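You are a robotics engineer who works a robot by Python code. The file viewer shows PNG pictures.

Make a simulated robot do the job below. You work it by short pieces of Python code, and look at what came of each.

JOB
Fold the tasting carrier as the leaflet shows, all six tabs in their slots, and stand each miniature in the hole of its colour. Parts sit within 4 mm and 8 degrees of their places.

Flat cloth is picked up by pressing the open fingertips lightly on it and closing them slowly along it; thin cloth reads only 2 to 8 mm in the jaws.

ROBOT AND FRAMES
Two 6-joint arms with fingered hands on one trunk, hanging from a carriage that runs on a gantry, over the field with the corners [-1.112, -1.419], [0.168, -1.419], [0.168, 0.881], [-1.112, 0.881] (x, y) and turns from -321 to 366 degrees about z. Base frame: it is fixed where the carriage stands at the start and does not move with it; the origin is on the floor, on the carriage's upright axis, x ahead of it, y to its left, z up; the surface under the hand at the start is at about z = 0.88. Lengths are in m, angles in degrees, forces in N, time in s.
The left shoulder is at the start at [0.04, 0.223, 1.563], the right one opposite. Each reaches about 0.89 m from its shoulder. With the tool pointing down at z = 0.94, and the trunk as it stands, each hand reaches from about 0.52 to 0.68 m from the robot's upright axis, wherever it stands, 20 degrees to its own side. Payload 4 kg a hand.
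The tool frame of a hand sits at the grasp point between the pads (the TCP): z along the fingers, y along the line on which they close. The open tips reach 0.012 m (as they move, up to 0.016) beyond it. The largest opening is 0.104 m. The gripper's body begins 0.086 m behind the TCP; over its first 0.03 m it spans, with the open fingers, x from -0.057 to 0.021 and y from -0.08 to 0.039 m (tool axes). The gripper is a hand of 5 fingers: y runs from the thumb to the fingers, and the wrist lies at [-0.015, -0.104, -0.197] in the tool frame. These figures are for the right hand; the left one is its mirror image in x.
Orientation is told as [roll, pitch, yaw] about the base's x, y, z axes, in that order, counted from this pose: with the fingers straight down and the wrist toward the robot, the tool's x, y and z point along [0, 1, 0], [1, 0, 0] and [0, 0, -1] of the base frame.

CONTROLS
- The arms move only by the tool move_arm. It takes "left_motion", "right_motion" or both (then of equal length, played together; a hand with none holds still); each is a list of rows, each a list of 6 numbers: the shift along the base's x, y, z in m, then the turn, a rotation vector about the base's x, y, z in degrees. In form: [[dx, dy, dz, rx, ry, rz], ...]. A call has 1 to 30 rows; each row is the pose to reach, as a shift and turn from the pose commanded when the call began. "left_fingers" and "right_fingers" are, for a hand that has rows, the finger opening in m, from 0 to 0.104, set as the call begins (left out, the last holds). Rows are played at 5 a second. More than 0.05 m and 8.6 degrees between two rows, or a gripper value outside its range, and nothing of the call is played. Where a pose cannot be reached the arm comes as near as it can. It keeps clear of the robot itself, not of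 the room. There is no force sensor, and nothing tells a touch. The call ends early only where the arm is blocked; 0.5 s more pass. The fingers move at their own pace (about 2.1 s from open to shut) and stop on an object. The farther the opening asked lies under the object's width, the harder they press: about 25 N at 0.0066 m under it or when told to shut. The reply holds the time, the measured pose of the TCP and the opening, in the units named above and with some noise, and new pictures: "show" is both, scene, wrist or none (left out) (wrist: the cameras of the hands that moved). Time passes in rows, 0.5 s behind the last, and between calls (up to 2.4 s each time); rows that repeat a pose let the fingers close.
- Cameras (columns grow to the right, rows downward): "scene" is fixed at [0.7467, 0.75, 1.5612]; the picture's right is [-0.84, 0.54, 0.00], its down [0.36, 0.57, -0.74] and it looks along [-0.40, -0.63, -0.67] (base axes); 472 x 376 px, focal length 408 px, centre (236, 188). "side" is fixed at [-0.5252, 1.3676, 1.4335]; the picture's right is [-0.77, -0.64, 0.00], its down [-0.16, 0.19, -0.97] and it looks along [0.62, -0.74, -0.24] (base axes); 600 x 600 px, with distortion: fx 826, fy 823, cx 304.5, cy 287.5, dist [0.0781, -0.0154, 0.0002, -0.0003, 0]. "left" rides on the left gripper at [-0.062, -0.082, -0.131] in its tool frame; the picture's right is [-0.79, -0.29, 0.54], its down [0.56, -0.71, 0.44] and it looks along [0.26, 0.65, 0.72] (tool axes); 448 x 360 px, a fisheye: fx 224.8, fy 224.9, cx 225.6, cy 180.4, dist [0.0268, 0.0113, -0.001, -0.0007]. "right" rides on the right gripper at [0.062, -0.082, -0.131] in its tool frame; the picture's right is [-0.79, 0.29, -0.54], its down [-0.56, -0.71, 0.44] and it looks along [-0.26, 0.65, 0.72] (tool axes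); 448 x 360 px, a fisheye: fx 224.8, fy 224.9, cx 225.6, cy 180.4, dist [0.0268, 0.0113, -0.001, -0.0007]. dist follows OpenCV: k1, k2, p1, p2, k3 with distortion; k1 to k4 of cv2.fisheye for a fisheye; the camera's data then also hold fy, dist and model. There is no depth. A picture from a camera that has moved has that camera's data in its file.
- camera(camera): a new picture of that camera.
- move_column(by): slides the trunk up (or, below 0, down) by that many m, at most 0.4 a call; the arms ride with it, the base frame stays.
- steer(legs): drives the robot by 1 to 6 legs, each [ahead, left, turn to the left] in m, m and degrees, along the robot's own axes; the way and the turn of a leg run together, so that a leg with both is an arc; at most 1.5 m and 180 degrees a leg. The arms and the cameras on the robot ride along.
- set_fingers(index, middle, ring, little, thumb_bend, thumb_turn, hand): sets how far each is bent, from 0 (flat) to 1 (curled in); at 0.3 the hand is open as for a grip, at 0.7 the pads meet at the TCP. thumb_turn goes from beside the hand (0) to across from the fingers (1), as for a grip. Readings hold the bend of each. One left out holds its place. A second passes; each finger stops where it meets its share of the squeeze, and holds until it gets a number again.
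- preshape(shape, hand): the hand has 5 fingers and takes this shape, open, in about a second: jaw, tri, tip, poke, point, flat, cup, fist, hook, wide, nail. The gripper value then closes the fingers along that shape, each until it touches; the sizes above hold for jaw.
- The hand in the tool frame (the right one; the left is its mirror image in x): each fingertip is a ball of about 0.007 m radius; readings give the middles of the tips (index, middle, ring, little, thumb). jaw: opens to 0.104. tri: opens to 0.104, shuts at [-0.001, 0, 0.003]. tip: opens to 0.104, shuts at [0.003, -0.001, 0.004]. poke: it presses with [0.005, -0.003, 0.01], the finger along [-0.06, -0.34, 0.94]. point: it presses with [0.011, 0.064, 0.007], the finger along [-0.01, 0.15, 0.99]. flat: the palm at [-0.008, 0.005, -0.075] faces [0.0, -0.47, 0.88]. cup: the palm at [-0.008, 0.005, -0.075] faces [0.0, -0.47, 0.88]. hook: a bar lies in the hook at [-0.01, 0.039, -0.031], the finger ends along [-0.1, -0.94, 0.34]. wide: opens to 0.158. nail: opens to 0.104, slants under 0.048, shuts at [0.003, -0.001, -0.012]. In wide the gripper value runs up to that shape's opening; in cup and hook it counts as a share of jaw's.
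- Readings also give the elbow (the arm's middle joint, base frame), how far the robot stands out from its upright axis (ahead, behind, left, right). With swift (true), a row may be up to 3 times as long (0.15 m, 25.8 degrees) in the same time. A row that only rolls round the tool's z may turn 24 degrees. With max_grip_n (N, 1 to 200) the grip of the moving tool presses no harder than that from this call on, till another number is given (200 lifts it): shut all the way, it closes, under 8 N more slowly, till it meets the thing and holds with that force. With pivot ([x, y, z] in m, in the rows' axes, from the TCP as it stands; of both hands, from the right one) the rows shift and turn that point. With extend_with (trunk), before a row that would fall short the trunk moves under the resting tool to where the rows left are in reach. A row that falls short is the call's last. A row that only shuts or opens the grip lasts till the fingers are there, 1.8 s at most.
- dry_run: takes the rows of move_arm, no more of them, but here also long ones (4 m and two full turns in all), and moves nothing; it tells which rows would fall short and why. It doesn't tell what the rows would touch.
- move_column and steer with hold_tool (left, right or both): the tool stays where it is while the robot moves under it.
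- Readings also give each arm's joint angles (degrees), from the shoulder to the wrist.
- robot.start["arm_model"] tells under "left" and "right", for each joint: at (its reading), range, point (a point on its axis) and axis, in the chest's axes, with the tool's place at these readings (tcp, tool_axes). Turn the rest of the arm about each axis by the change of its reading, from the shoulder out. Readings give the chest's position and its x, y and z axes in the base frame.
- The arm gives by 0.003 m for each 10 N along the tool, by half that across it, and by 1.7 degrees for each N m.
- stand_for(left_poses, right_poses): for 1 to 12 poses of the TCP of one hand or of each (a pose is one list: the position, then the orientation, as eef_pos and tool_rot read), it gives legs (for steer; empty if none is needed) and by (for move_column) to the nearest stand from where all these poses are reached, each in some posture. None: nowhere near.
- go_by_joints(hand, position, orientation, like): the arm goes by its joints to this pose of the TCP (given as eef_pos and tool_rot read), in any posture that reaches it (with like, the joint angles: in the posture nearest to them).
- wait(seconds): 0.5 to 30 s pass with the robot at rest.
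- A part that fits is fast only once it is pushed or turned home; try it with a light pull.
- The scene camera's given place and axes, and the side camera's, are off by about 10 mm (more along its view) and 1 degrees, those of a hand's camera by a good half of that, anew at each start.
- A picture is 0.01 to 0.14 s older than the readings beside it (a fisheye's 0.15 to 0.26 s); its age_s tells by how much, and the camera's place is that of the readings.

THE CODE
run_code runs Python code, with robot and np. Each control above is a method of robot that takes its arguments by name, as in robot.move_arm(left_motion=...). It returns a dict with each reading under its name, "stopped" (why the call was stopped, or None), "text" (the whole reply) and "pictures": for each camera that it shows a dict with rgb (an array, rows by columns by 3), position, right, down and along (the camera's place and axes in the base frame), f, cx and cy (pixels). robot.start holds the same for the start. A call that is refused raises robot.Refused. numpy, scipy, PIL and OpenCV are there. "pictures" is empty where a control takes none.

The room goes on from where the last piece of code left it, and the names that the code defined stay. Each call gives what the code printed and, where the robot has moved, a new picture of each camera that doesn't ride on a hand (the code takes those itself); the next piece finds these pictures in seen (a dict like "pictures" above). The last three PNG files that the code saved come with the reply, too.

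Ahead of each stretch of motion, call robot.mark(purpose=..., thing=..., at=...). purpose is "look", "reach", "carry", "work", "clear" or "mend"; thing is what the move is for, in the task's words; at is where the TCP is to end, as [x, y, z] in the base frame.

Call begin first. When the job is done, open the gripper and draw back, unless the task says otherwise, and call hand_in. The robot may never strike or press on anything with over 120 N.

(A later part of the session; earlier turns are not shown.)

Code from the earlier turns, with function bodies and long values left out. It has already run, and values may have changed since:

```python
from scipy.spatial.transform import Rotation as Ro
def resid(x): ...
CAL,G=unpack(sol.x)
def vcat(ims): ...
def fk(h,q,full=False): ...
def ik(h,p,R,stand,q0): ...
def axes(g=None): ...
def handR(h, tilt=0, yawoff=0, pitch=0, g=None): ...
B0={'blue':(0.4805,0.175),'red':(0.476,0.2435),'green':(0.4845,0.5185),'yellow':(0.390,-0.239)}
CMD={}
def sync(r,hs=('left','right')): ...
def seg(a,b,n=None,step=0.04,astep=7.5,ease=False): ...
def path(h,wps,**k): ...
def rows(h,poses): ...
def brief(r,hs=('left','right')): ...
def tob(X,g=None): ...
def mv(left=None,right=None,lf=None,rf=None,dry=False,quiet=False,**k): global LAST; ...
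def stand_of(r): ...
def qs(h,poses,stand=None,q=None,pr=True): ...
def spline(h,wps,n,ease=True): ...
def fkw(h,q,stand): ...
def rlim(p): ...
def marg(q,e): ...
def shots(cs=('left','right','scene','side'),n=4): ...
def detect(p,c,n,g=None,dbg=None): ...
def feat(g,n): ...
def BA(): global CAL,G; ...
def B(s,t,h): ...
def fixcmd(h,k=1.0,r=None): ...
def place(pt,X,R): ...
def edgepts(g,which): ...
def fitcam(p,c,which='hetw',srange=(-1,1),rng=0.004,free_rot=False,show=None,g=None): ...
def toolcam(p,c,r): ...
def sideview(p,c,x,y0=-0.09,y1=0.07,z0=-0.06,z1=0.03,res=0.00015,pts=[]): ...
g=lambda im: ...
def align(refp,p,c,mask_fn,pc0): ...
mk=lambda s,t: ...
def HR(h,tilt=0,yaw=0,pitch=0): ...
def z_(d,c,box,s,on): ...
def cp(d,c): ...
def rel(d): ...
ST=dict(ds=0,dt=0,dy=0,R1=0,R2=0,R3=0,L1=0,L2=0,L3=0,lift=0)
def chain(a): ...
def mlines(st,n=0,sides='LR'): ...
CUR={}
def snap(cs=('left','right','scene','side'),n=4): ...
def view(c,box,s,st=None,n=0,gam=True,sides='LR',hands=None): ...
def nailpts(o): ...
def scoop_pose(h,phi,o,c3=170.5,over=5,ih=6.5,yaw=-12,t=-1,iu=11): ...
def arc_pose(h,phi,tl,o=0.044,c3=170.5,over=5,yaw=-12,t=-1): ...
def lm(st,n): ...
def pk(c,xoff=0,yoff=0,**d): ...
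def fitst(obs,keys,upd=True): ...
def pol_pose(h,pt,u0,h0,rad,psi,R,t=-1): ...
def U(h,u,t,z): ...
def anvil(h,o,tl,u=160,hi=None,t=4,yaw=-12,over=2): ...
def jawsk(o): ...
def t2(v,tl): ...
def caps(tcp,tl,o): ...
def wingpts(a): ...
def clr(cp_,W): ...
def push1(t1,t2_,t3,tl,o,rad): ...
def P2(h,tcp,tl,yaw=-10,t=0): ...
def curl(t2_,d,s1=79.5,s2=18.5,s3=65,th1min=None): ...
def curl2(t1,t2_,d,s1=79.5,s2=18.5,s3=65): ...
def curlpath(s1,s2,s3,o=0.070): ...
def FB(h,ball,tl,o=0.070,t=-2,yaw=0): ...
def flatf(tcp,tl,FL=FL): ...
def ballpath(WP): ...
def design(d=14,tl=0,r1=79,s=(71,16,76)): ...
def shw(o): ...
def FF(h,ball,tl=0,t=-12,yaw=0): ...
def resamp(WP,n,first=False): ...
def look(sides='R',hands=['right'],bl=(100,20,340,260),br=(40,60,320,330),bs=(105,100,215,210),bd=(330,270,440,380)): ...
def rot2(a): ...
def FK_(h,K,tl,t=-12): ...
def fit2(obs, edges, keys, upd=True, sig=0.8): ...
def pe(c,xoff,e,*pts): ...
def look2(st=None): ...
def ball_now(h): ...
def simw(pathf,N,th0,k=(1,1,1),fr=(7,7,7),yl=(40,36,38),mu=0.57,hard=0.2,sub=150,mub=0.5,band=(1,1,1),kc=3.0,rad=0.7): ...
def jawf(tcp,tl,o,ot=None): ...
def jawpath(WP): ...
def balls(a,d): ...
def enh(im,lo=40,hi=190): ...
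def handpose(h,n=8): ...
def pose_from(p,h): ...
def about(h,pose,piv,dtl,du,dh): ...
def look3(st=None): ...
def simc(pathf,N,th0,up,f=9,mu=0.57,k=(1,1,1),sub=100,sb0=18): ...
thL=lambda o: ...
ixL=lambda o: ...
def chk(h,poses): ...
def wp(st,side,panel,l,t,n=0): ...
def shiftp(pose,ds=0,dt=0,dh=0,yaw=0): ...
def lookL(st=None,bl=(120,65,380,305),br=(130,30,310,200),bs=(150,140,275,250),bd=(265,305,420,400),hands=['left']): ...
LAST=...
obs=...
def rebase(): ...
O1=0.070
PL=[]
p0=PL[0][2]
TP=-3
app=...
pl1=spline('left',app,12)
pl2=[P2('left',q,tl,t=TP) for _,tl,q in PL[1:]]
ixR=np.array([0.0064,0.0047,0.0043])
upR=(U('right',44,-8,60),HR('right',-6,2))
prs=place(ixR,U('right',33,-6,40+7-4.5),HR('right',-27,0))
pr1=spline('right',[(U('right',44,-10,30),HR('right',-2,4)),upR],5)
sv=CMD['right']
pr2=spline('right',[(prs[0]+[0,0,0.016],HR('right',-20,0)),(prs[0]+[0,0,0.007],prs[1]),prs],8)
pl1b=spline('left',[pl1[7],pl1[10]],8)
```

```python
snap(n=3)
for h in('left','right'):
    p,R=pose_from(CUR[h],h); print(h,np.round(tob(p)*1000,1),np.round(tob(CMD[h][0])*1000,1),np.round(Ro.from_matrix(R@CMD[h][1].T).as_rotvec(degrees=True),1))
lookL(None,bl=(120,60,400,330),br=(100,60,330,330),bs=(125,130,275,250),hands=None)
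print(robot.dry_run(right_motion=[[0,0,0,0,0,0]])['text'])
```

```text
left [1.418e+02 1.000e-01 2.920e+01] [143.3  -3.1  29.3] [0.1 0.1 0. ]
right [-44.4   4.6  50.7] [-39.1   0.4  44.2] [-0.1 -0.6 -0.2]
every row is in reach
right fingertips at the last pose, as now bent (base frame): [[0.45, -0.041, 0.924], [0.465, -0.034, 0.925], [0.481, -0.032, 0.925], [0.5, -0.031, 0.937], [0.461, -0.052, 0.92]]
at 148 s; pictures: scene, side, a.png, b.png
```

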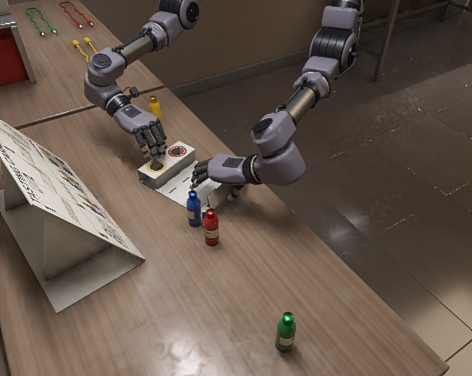

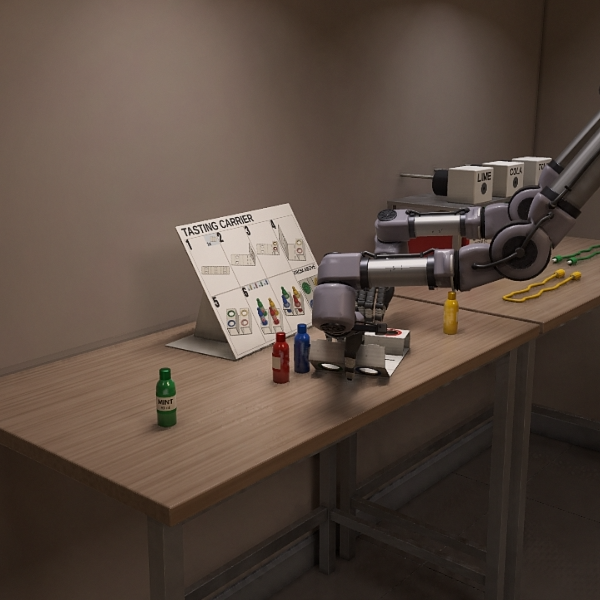

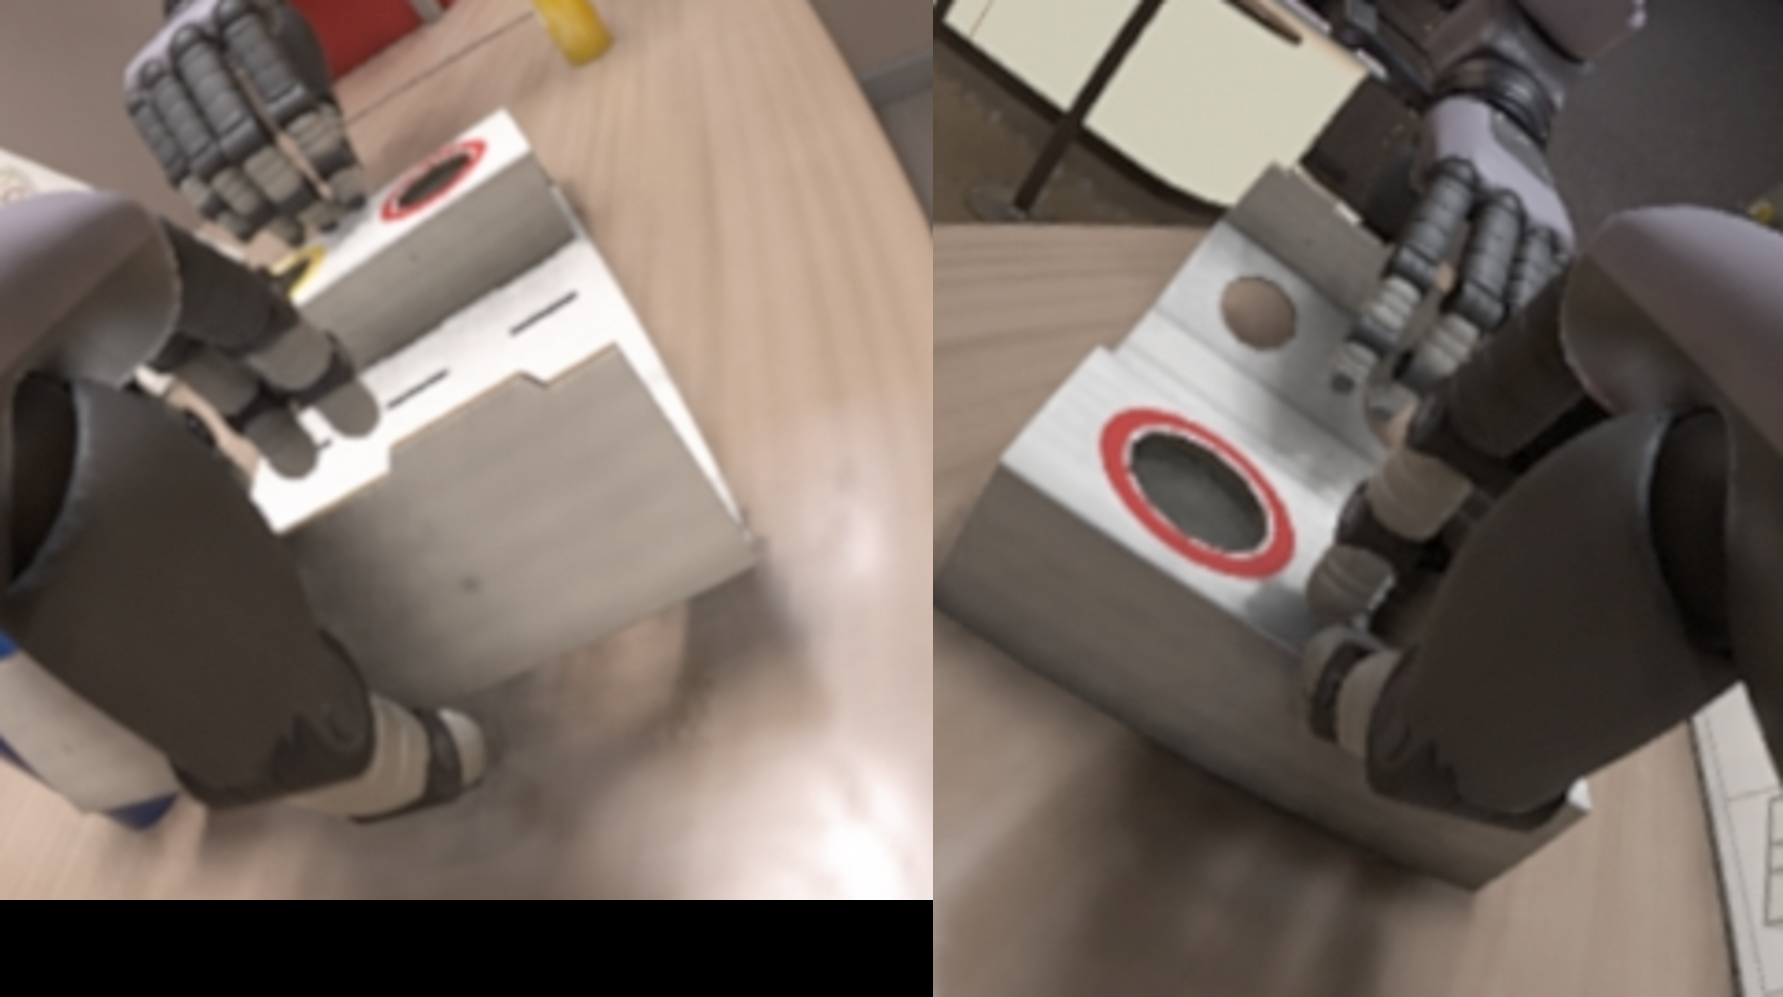

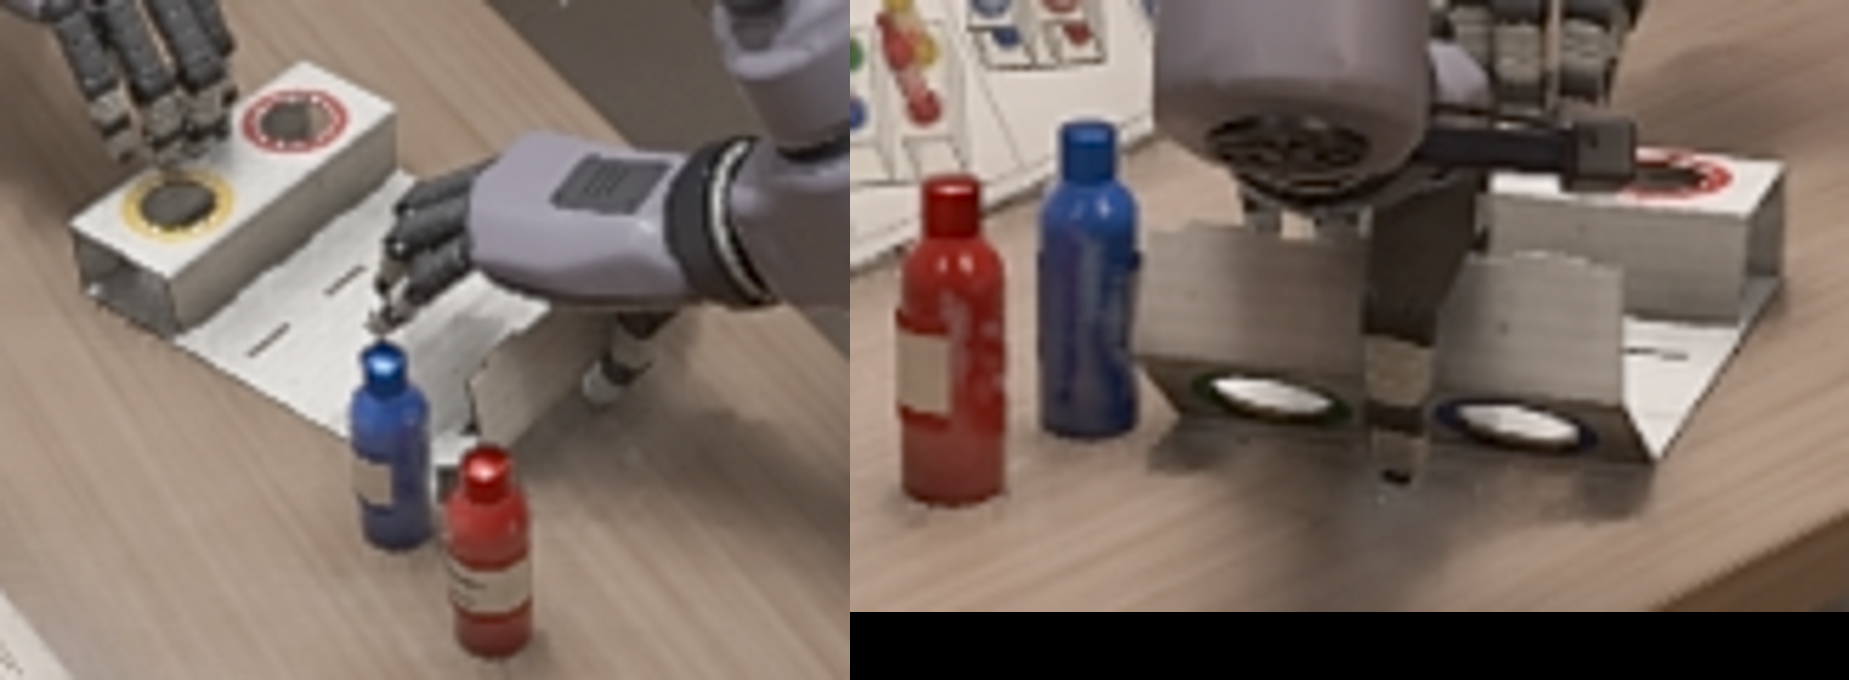

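```python
p,R=pose_from(CUR['right'],'right')
tg=(B(-33,1,66),HR('right',-27,0))
pr=[(B(-43,3,51),tg[1]),(B(-42,3,57),tg[1]),(B(-38,2,63),tg[1]),tg]
robot.mark(purpose='mend',thing='right hand: its thumb caught the tube and slid the blank; lift it clear',at=[float(v) for v in tg[0]])
r=mv(right=pr,rf=0.02)
snap(n=3)
lookL(None,bl=(120,60,400,330),br=(100,60,330,330),bs=(125,130,275,250),hands=None)
```

```text
t 150.1 stopped None chest [-0.0458, -0.215, 1.4521]
  ! right joints allow a turn about the tool's z of: [50.0, -30.0]
right stz [-33.8   0.1  65.4] err [-0.8 -0.9 -0.6] [ 0.1 -0.   0. ] open 0.0192 jaw [0.62, 0.62, 0.62, 0.62, 0.64, 1.0] q [28.7, -4.7, 0.0, 60.3, 59.9, -85.4, -89.0]
   tips [[-16.8, -7.2, 68.8], [-16.8, 10.1, 69.3], [-18.6, 27.4, 73.4], [-23.3, 47.3, 83.7], [-51.6, 0.1, 52.9]]
at 150 s; pictures: scene, side, a.png, b.png
```

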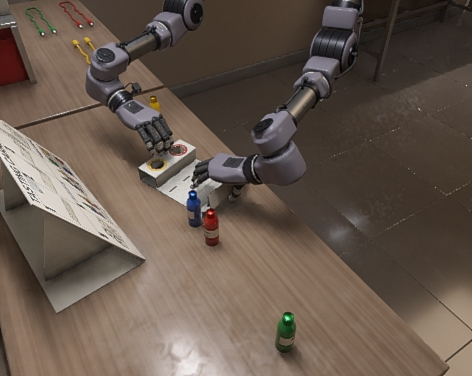

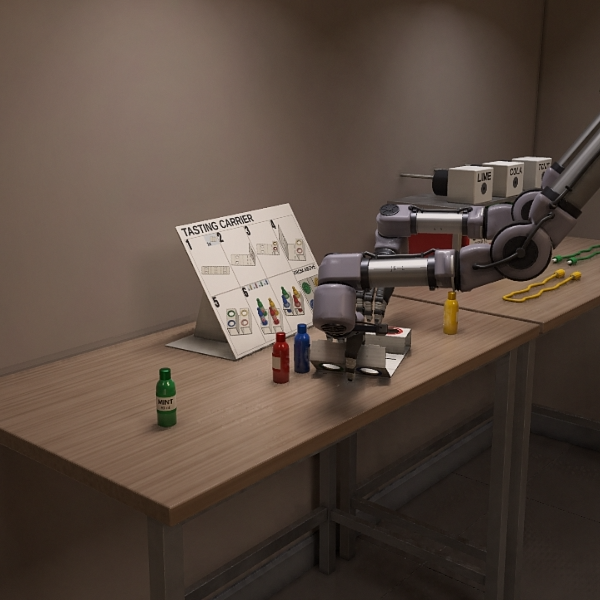

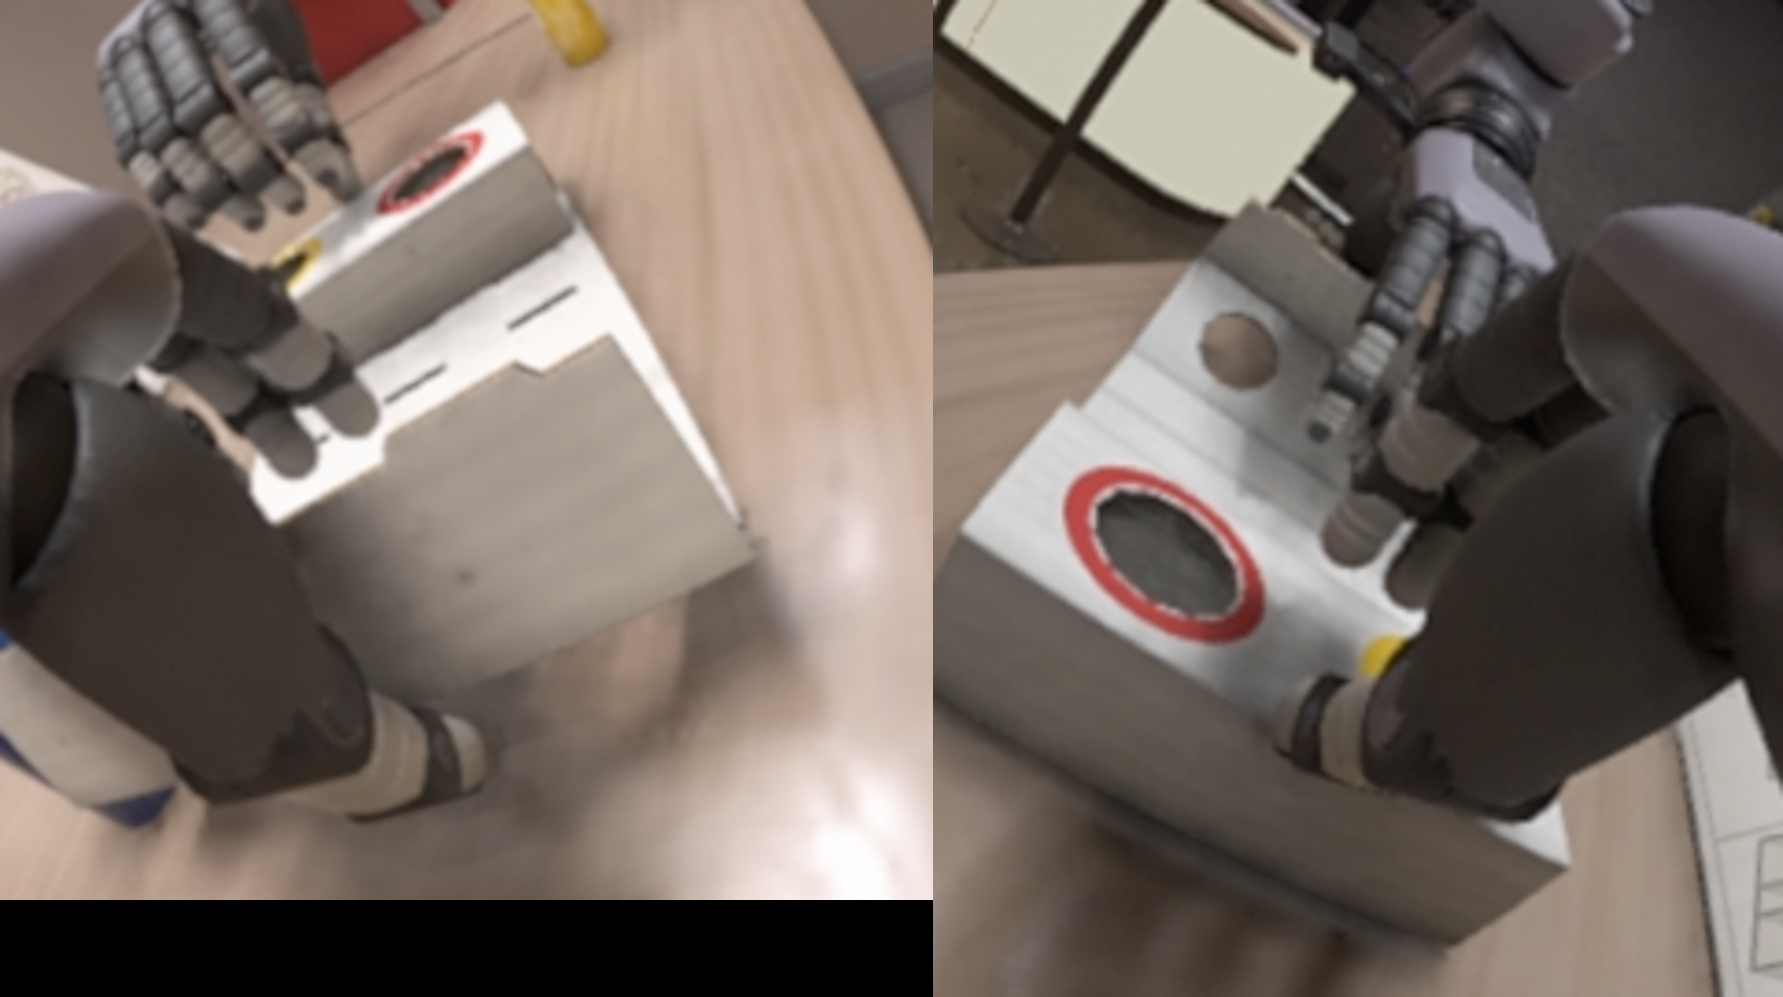

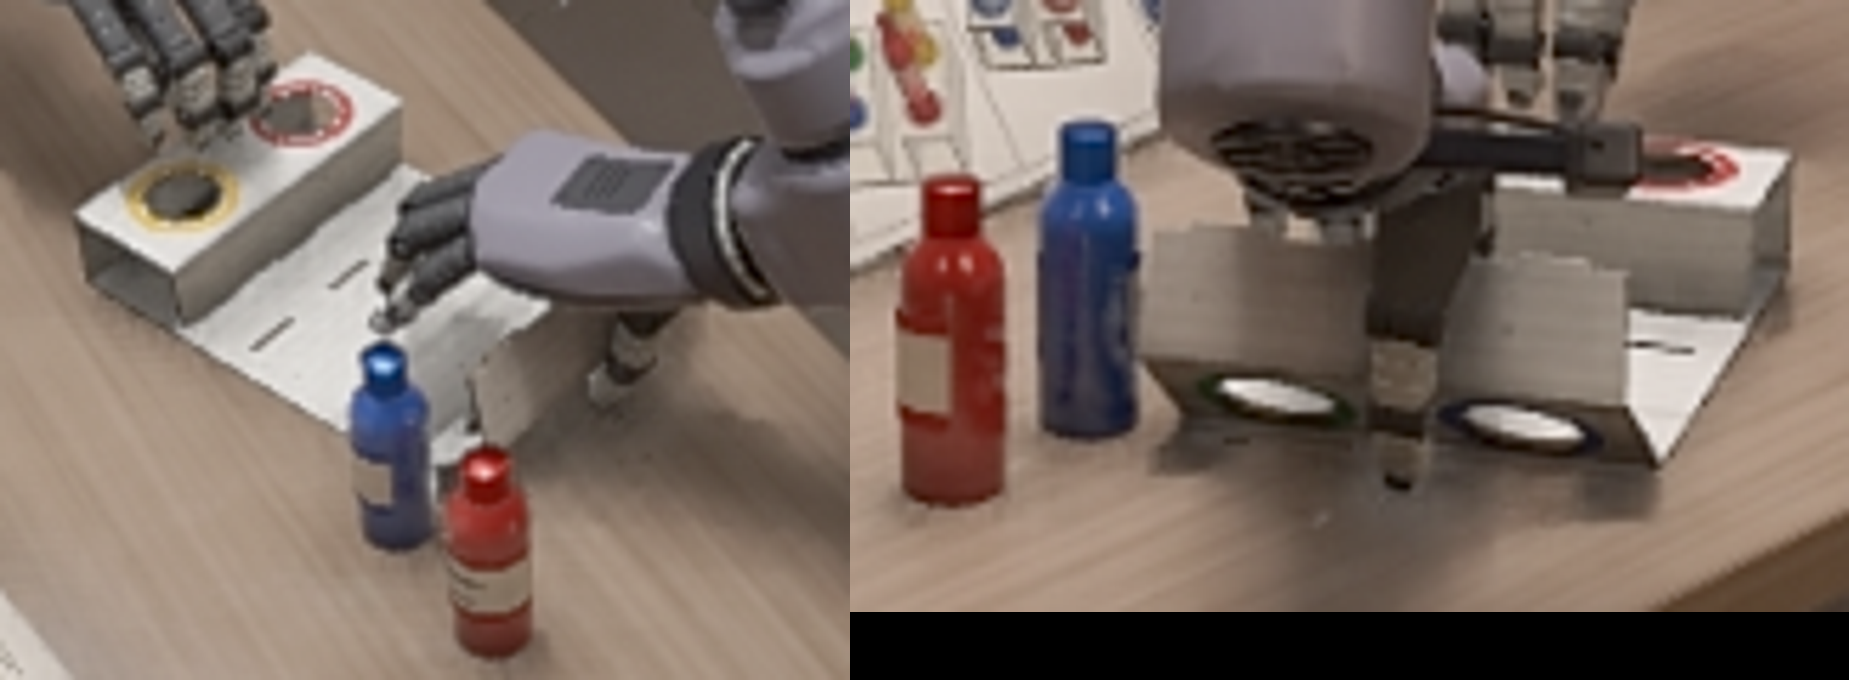

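```python
obs=pk('left',0,c2_R_N_o=(499,100),c3_R_N_m=(527,145),s_L_N=(542,308),s_L_M=(415,383),e_L_N_m=(610,335),c3_L_N_o=(756,560),h_R_N_o=(430,172))+pk('right',933,h_L_N=(1238,349),c3_L_N=(1202,257),e_L_N=(1253,200),c2_L_N=(1130,354),h_R_N_o=(1163,555),c2_R_N_m=(963,528),c3_R_N_o=(1067,400),c2_R_F_m=(1570,863))+pk('scene',0,c2_R_F_o=(75,213),c3_R_F_m=(176,272),c3_R_N_m=(401,100),c2_R_N_o=(311,50),h_R_F_o=(183,197),h_R_N_o=(300,115),s_L_M=(348,274),s_L_F=(273,333))+pk('side',850,c3_R_N_m=(1753,207),c2_R_N_o=(1793,150),c3_L_F_o=(1143,355),c3_L_N_o=(1628,403),c2_L_N_o=(1658,465),e_L_F_m=(1156,232),e_L_N_m=(1627,268),h_L_F_o=(1277,397),h_L_N_o=(1527,428))
ST.update(ds=22,L2=30,L3=80)
fit2(obs,[],['ds','dt','dy','dz','pi','ro','L1','L2','L3','R1','R2'])
print(np.round(tob(wp(ST,'L',2,25,75))*1000,1))
lookL(ST,bl=(120,60,400,330),br=(100,60,330,330),bs=(125,130,275,250),hands=['left'])
```

```text
{'ds': (23.2, 0.8), 'dt': (0.3, 0.3), 'dy': (1.4, 0.1), 'dz': (3.1, 0.7), 'pi': (-1.2, 0.6), 'ro': (-0.3, 0.2), 'L1': (-0.1, 2.9), 'L2': (37.3, 3.1), 'L3': (69.1, 2.2), 'R1': (93.1, 1.2), 'R2': (87.7, 1.5)} rms 0.71 [ 1.2  0.2 -0.4  0.5  0.1  0.2] edge res []
R [[74.0, -1.4], [71.8, 38.5], [13.8, 37.8], [14.4, -3.8]]
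L [[74.0, -1.4], [114.0, -1.5], [160.2, 33.5], [148.6, 73.5]]
[159.2  72.1  13.5]
at 150 s; pictures: a.png, b.png
```

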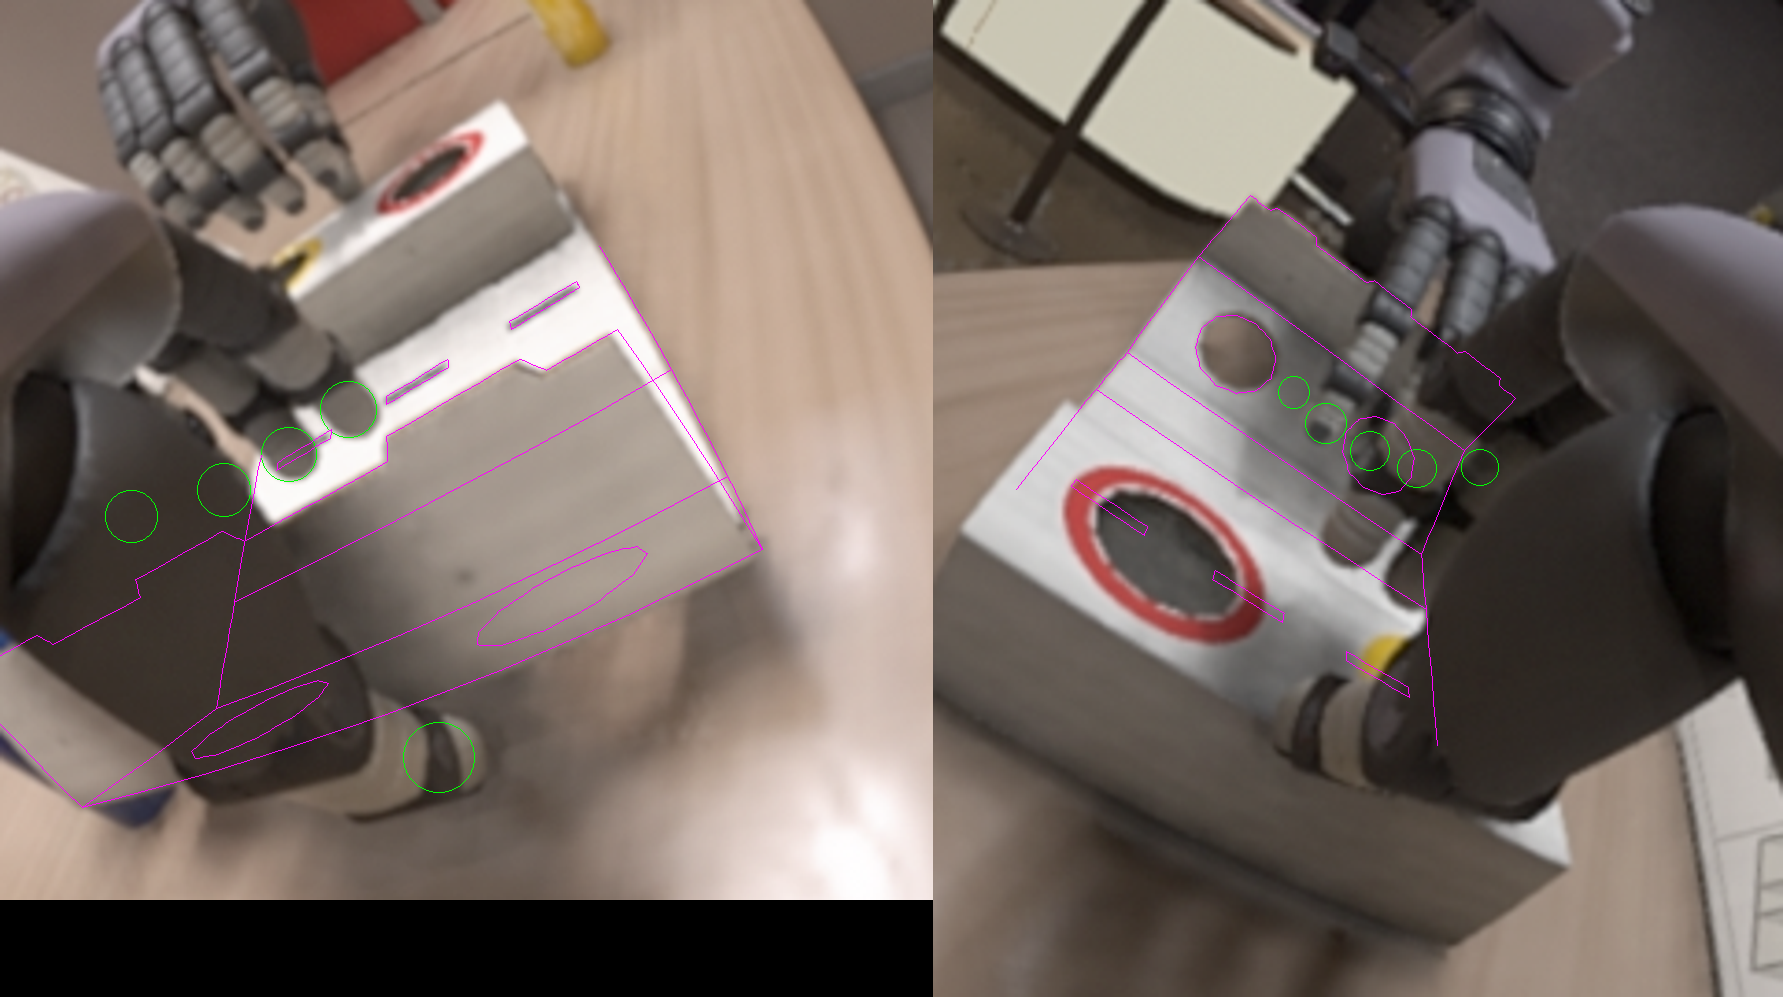

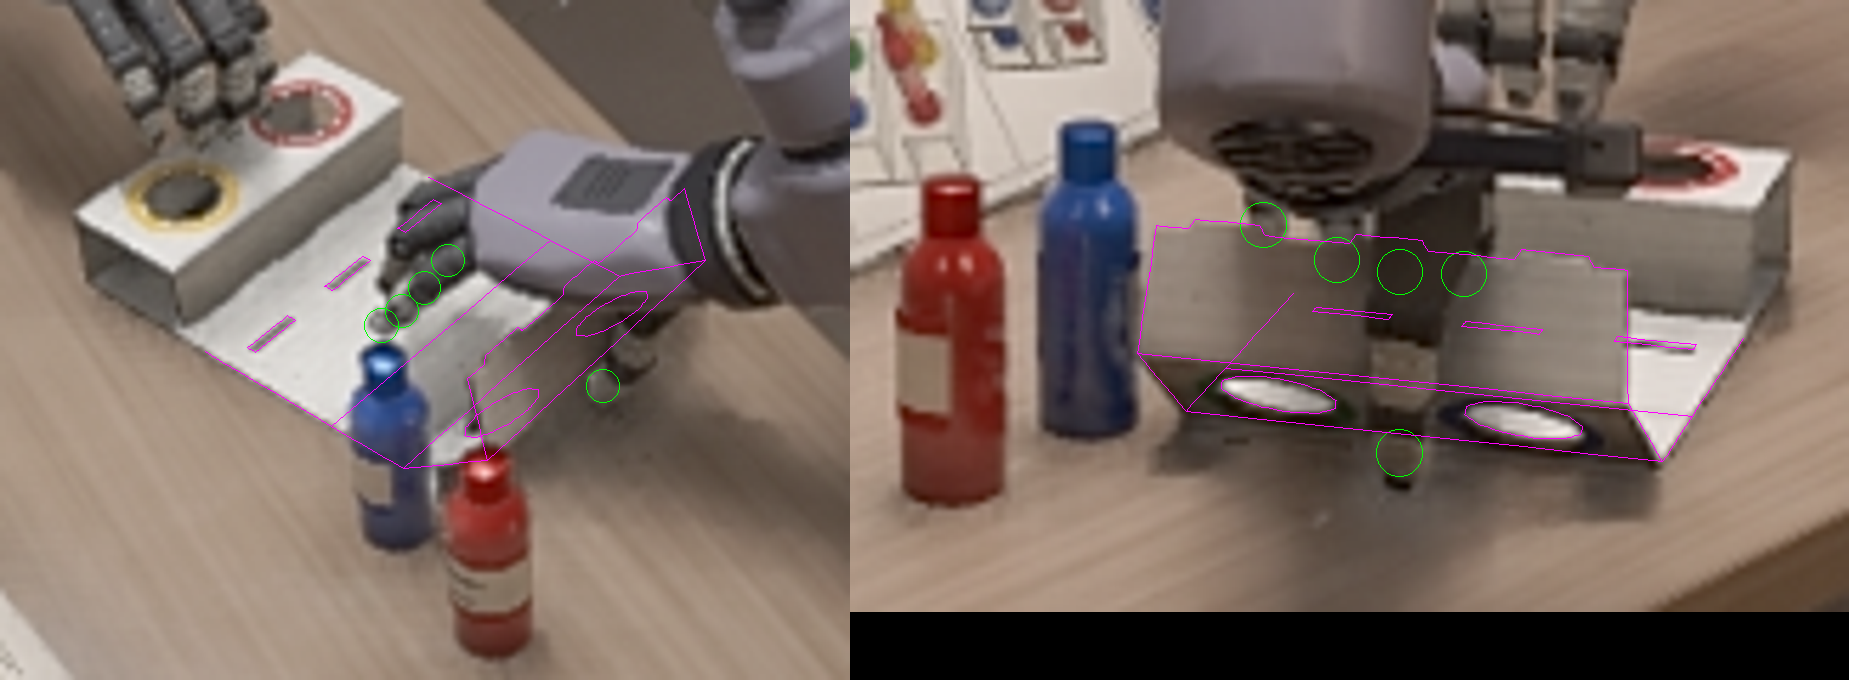

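```python
ST.update(R1=90,R2=90,R3=90); rebase(); ST.update(dz=0.2,pi=0,ro=0)
print({k:np.round(tob(np.r_[v[:2],0.88])*1000,1) for k,v in B0.items()})
prs=place(ixR,U('right',32,-6,40+7-5),HR('right',-27,0))
up=lambda dh,ds=0:shiftp(prs,ds,0,dh)
pr=[up(24,-13),up(24,-7),up(22,-2),up(16),up(10),up(5),up(1.5),prs]
print(np.round(tob(CMD['right'][0])*1000,1),[np.round(tob(p)*1000,1).tolist() for p,R in pr])
d=mv(right=pr,dry=True)
if 'every row' in d['text']:
    robot.mark(purpose='reach',thing='top of the right tube, to hold the blank down',at=[float(v) for v in prs[0]])
    r=mv(right=pr,rf=0.0)
    snap(n=3)
    lookL(ST,bl=(120,60,400,330),br=(100,60,330,330),bs=(125,130,275,250),hands=['left','right'])
    print(np.round(tob(CMD['left'][0])*1000,1))
```

```text
axis check [-0. -0.  0.] 21.312285045139056
{'blue': array([132.3,  99.1,  -1.9]), 'red': array([197.8, 119.8,  -1.9]), 'green': array([450.9, 227.7,  -1.9]), 'yellow': array([-220.5, -135.7,   -1.9])}
[-56.2  -0.7  66. ] [[-51.1, 0.4, 67.7], [-45.1, 0.4, 67.7], [-40.1, 0.4, 65.7], [-38.1, 0.4, 59.7], [-38.1, 0.4, 53.7], [-38.1, 0.4, 48.7], [-38.1, 0.4, 45.2], [-38.1, 0.4, 43.7]]
every row is in reach
right fingertips at the last pose, as now bent (base frame): [[0.438, -0.007, 0.929], [0.453, -0.001, 0.929], [0.47, 0.004, 0.932], [0.49, 0.007, 0.944], [0.456, -0.036, 0.912]]
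t 152.2 stopped None chest [-0.0453, -0.216, 1.4533]
  ! right joints allow a turn about the tool's z of: [40.0, -10.0]
right stz [-42.    0.8  48.9] err [-3.9  0.4  5.2] [ 0.  -0.4  0.1] open 0.0083 jaw [0.71, 0.71, 0.71, 0.71, 0.65, 1.0] q [32.4, -6.1, 0.0, 51.0, 59.2, -82.9, -94.1]
   tips [[-36.0, -5.4, 48.8], [-36.9, 10.7, 48.5], [-40.5, 26.7, 49.8], [-44.7, 45.1, 60.8], [-48.1, 0.1, 45.4]]
[120.2  -0.4  29.3]
at 152 s; pictures: scene, side, a.png, b.png
```

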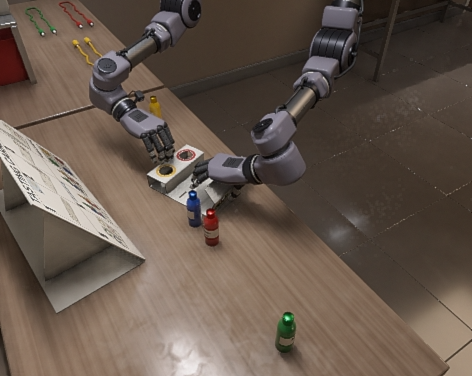

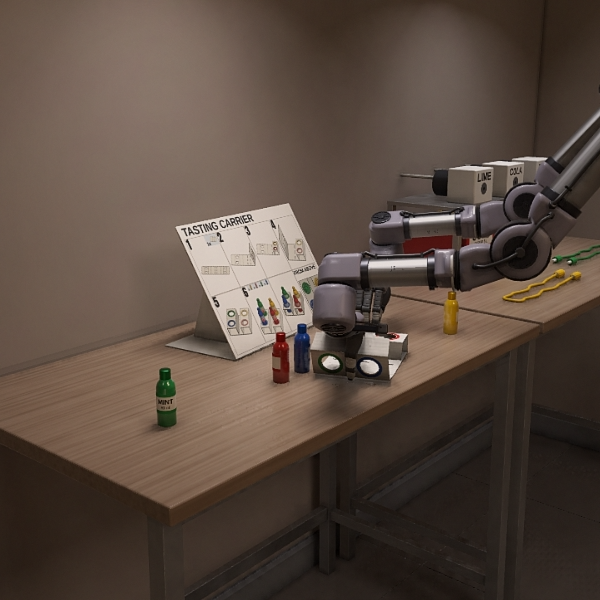

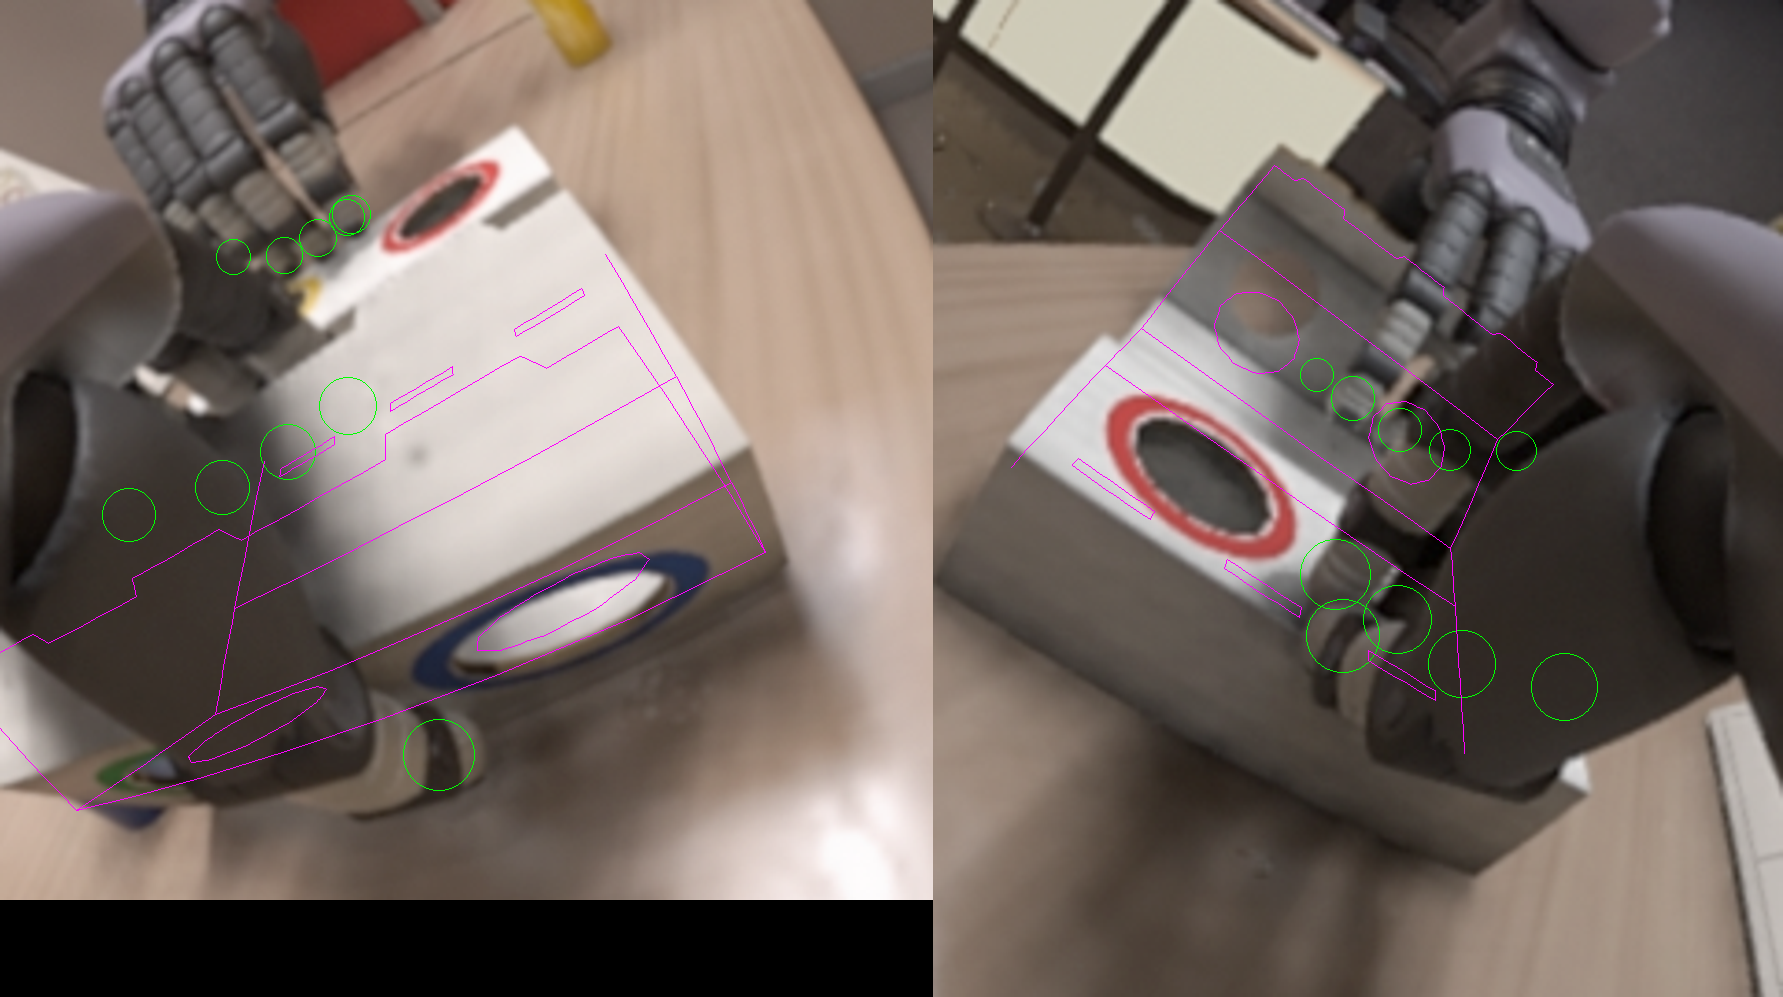

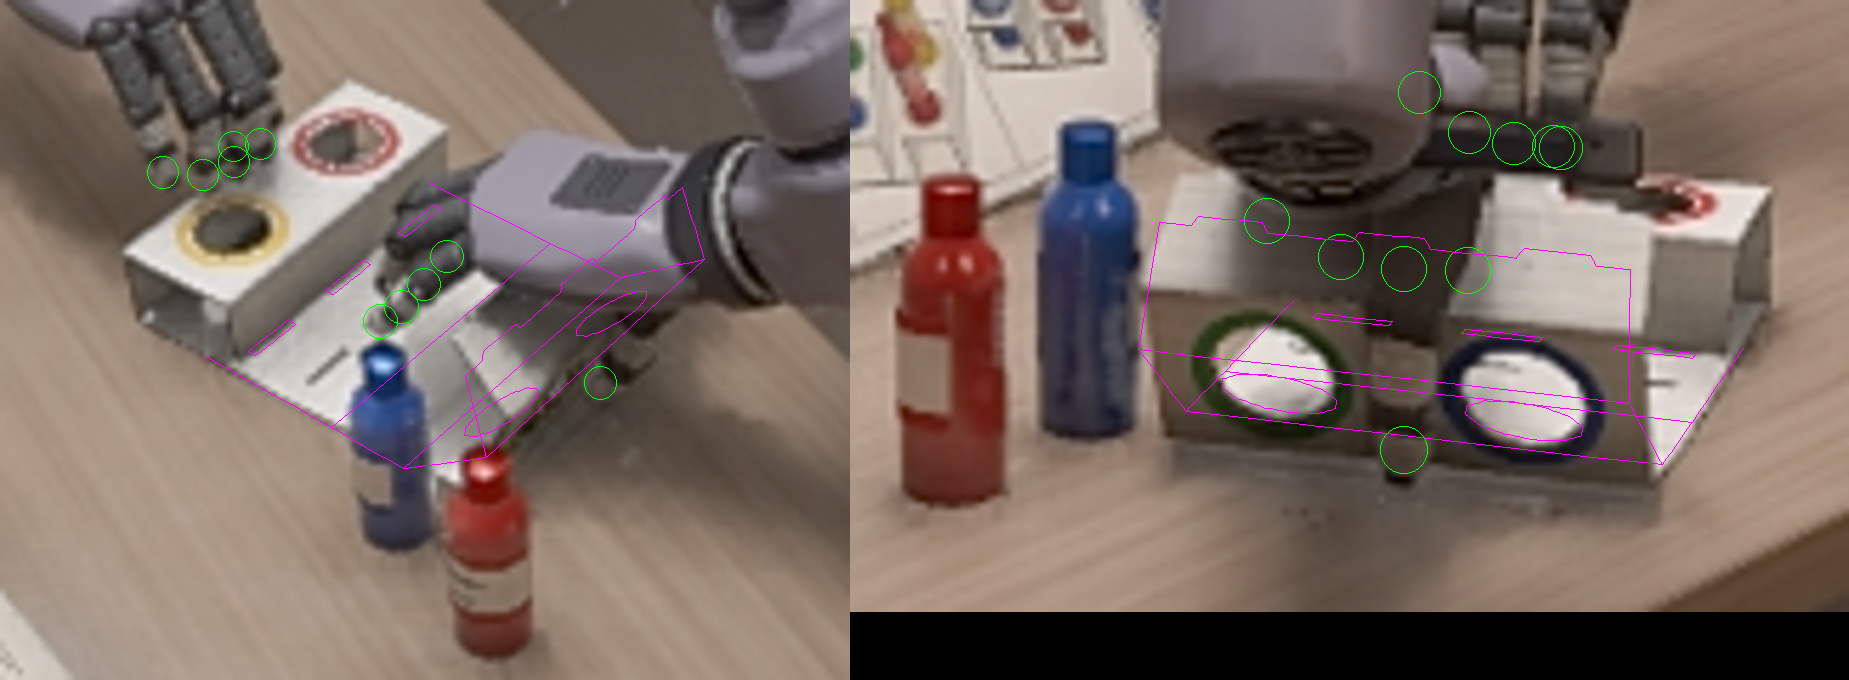

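```python
obs=pk('left',0,c2_R_N_o=(517,125),c3_R_N_m=(553,175),h_R_N_o=(440,206),e_L_N_o=(563,190),c3_L_N_m=(750,447),c2_L_N_o=(787,565),h_L_N_o=(560,620))+pk('right',933,h_R_N_o=(1200,477),c2_R_N_m=(1008,442),c3_R_N_o=(1105,335),c2_R_F_m=(1588,790),c1_R_F_o=(1478,875),e_L_N=(1280,145),c2_L_N=(1166,302))+pk('scene',0,c2_R_F_o=(123,250),c3_R_F_m=(226,303),c3_R_N_m=(447,130),c2_R_N_o=(350,80),h_R_F_o=(232,230),h_R_N_o=(345,143),s_L_F=(327,367),e_L_F_m=(452,337),c3_L_F_m=(512,420))+pk('side',850,c3_R_N_m=(1738,238),c2_R_N_o=(1772,188),c3_L_F_m=(1150,287),c3_L_N_m=(1648,335),c2_L_F_o=(1167,435),c2_L_N_o=(1650,483),h_L_F_o=(1273,373),h_L_N_o=(1523,400))
ST.update(ds=30,L2=75,L3=69)
fit2(obs,[],['ds','dt','dy','dz','pi','ro','L1','L2','L3'])
snap(n=2)
lookL(ST,bl=(120,60,400,330),br=(100,60,330,330),bs=(125,130,275,250),hands=['left','right'])
for h in('left','right'):
    p,R=pose_from(CUR[h],h); print(h,np.round(tob(p)*1000,1),np.round(tob(CMD[h][0])*1000,1),np.round(Ro.from_matrix(R@CMD[h][1].T).as_rotvec(degrees=True),1))
brief(LAST)
```

```text
{'ds': (30.3, 0.5), 'dt': (-0.7, 0.3), 'dy': (1.6, 0.1), 'dz': (-1.3, 0.5), 'pi': (-0.6, 0.5), 'ro': (0.2, 0.2), 'L1': (10.5, 1.9), 'L2': (57.2, 1.8), 'L3': (71.2, 1.6)} rms 0.89 [ 1.4 -1.  -0.2  1.2  0.9 -0.5] edge res []
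L [[74.0, -1.4], [113.3, 5.9], [135.4, 59.5], [104.1, 86.9]]
left [116.2  -0.2  27.9] [120.2  -0.4  29.3] [-0.   0.1  0.1]
right [-42.1   2.9  47.9] [-38.1   0.4  43.7] [-0.1 -0.3  0.1]
t 152.2 stopped None chest [-0.0453, -0.216, 1.4533]
  ! right joints allow a turn about the tool's z of: [40.0, -10.0]
left stz [116.4  -0.3  28.5] err [-3.8  0.2 -0.8] [-0.1  0.   0.1] open 0.0715 jaw [0.43, 0.44, 0.43, 0.43, 0.43, 0.99] q [28.7, 6.7, 0.0, 55.8, 64.2, -83.9, -92.2]
   tips [[74.5, -3.6, 40.4], [77.9, 15.9, 40.0], [82.2, 35.0, 43.3], [90.3, 56.4, 55.1], [155.4, -6.1, 9.7]]
right stz [-42.    0.8  48.9] err [-3.9  0.4  5.2] [ 0.  -0.4  0.1] open 0.0083 jaw [0.71, 0.71, 0.71, 0.71, 0.65, 1.0] q [32.4, -6.1, 0.0, 51.0, 59.2, -82.9, -94.1]
   tips [[-36.0, -5.4, 48.8], [-36.9, 10.7, 48.5], [-40.5, 26.7, 49.8], [-44.7, 45.1, 60.8], [-48.1, 0.1, 45.4]]
at 152 s; pictures: a.png, b.png
```

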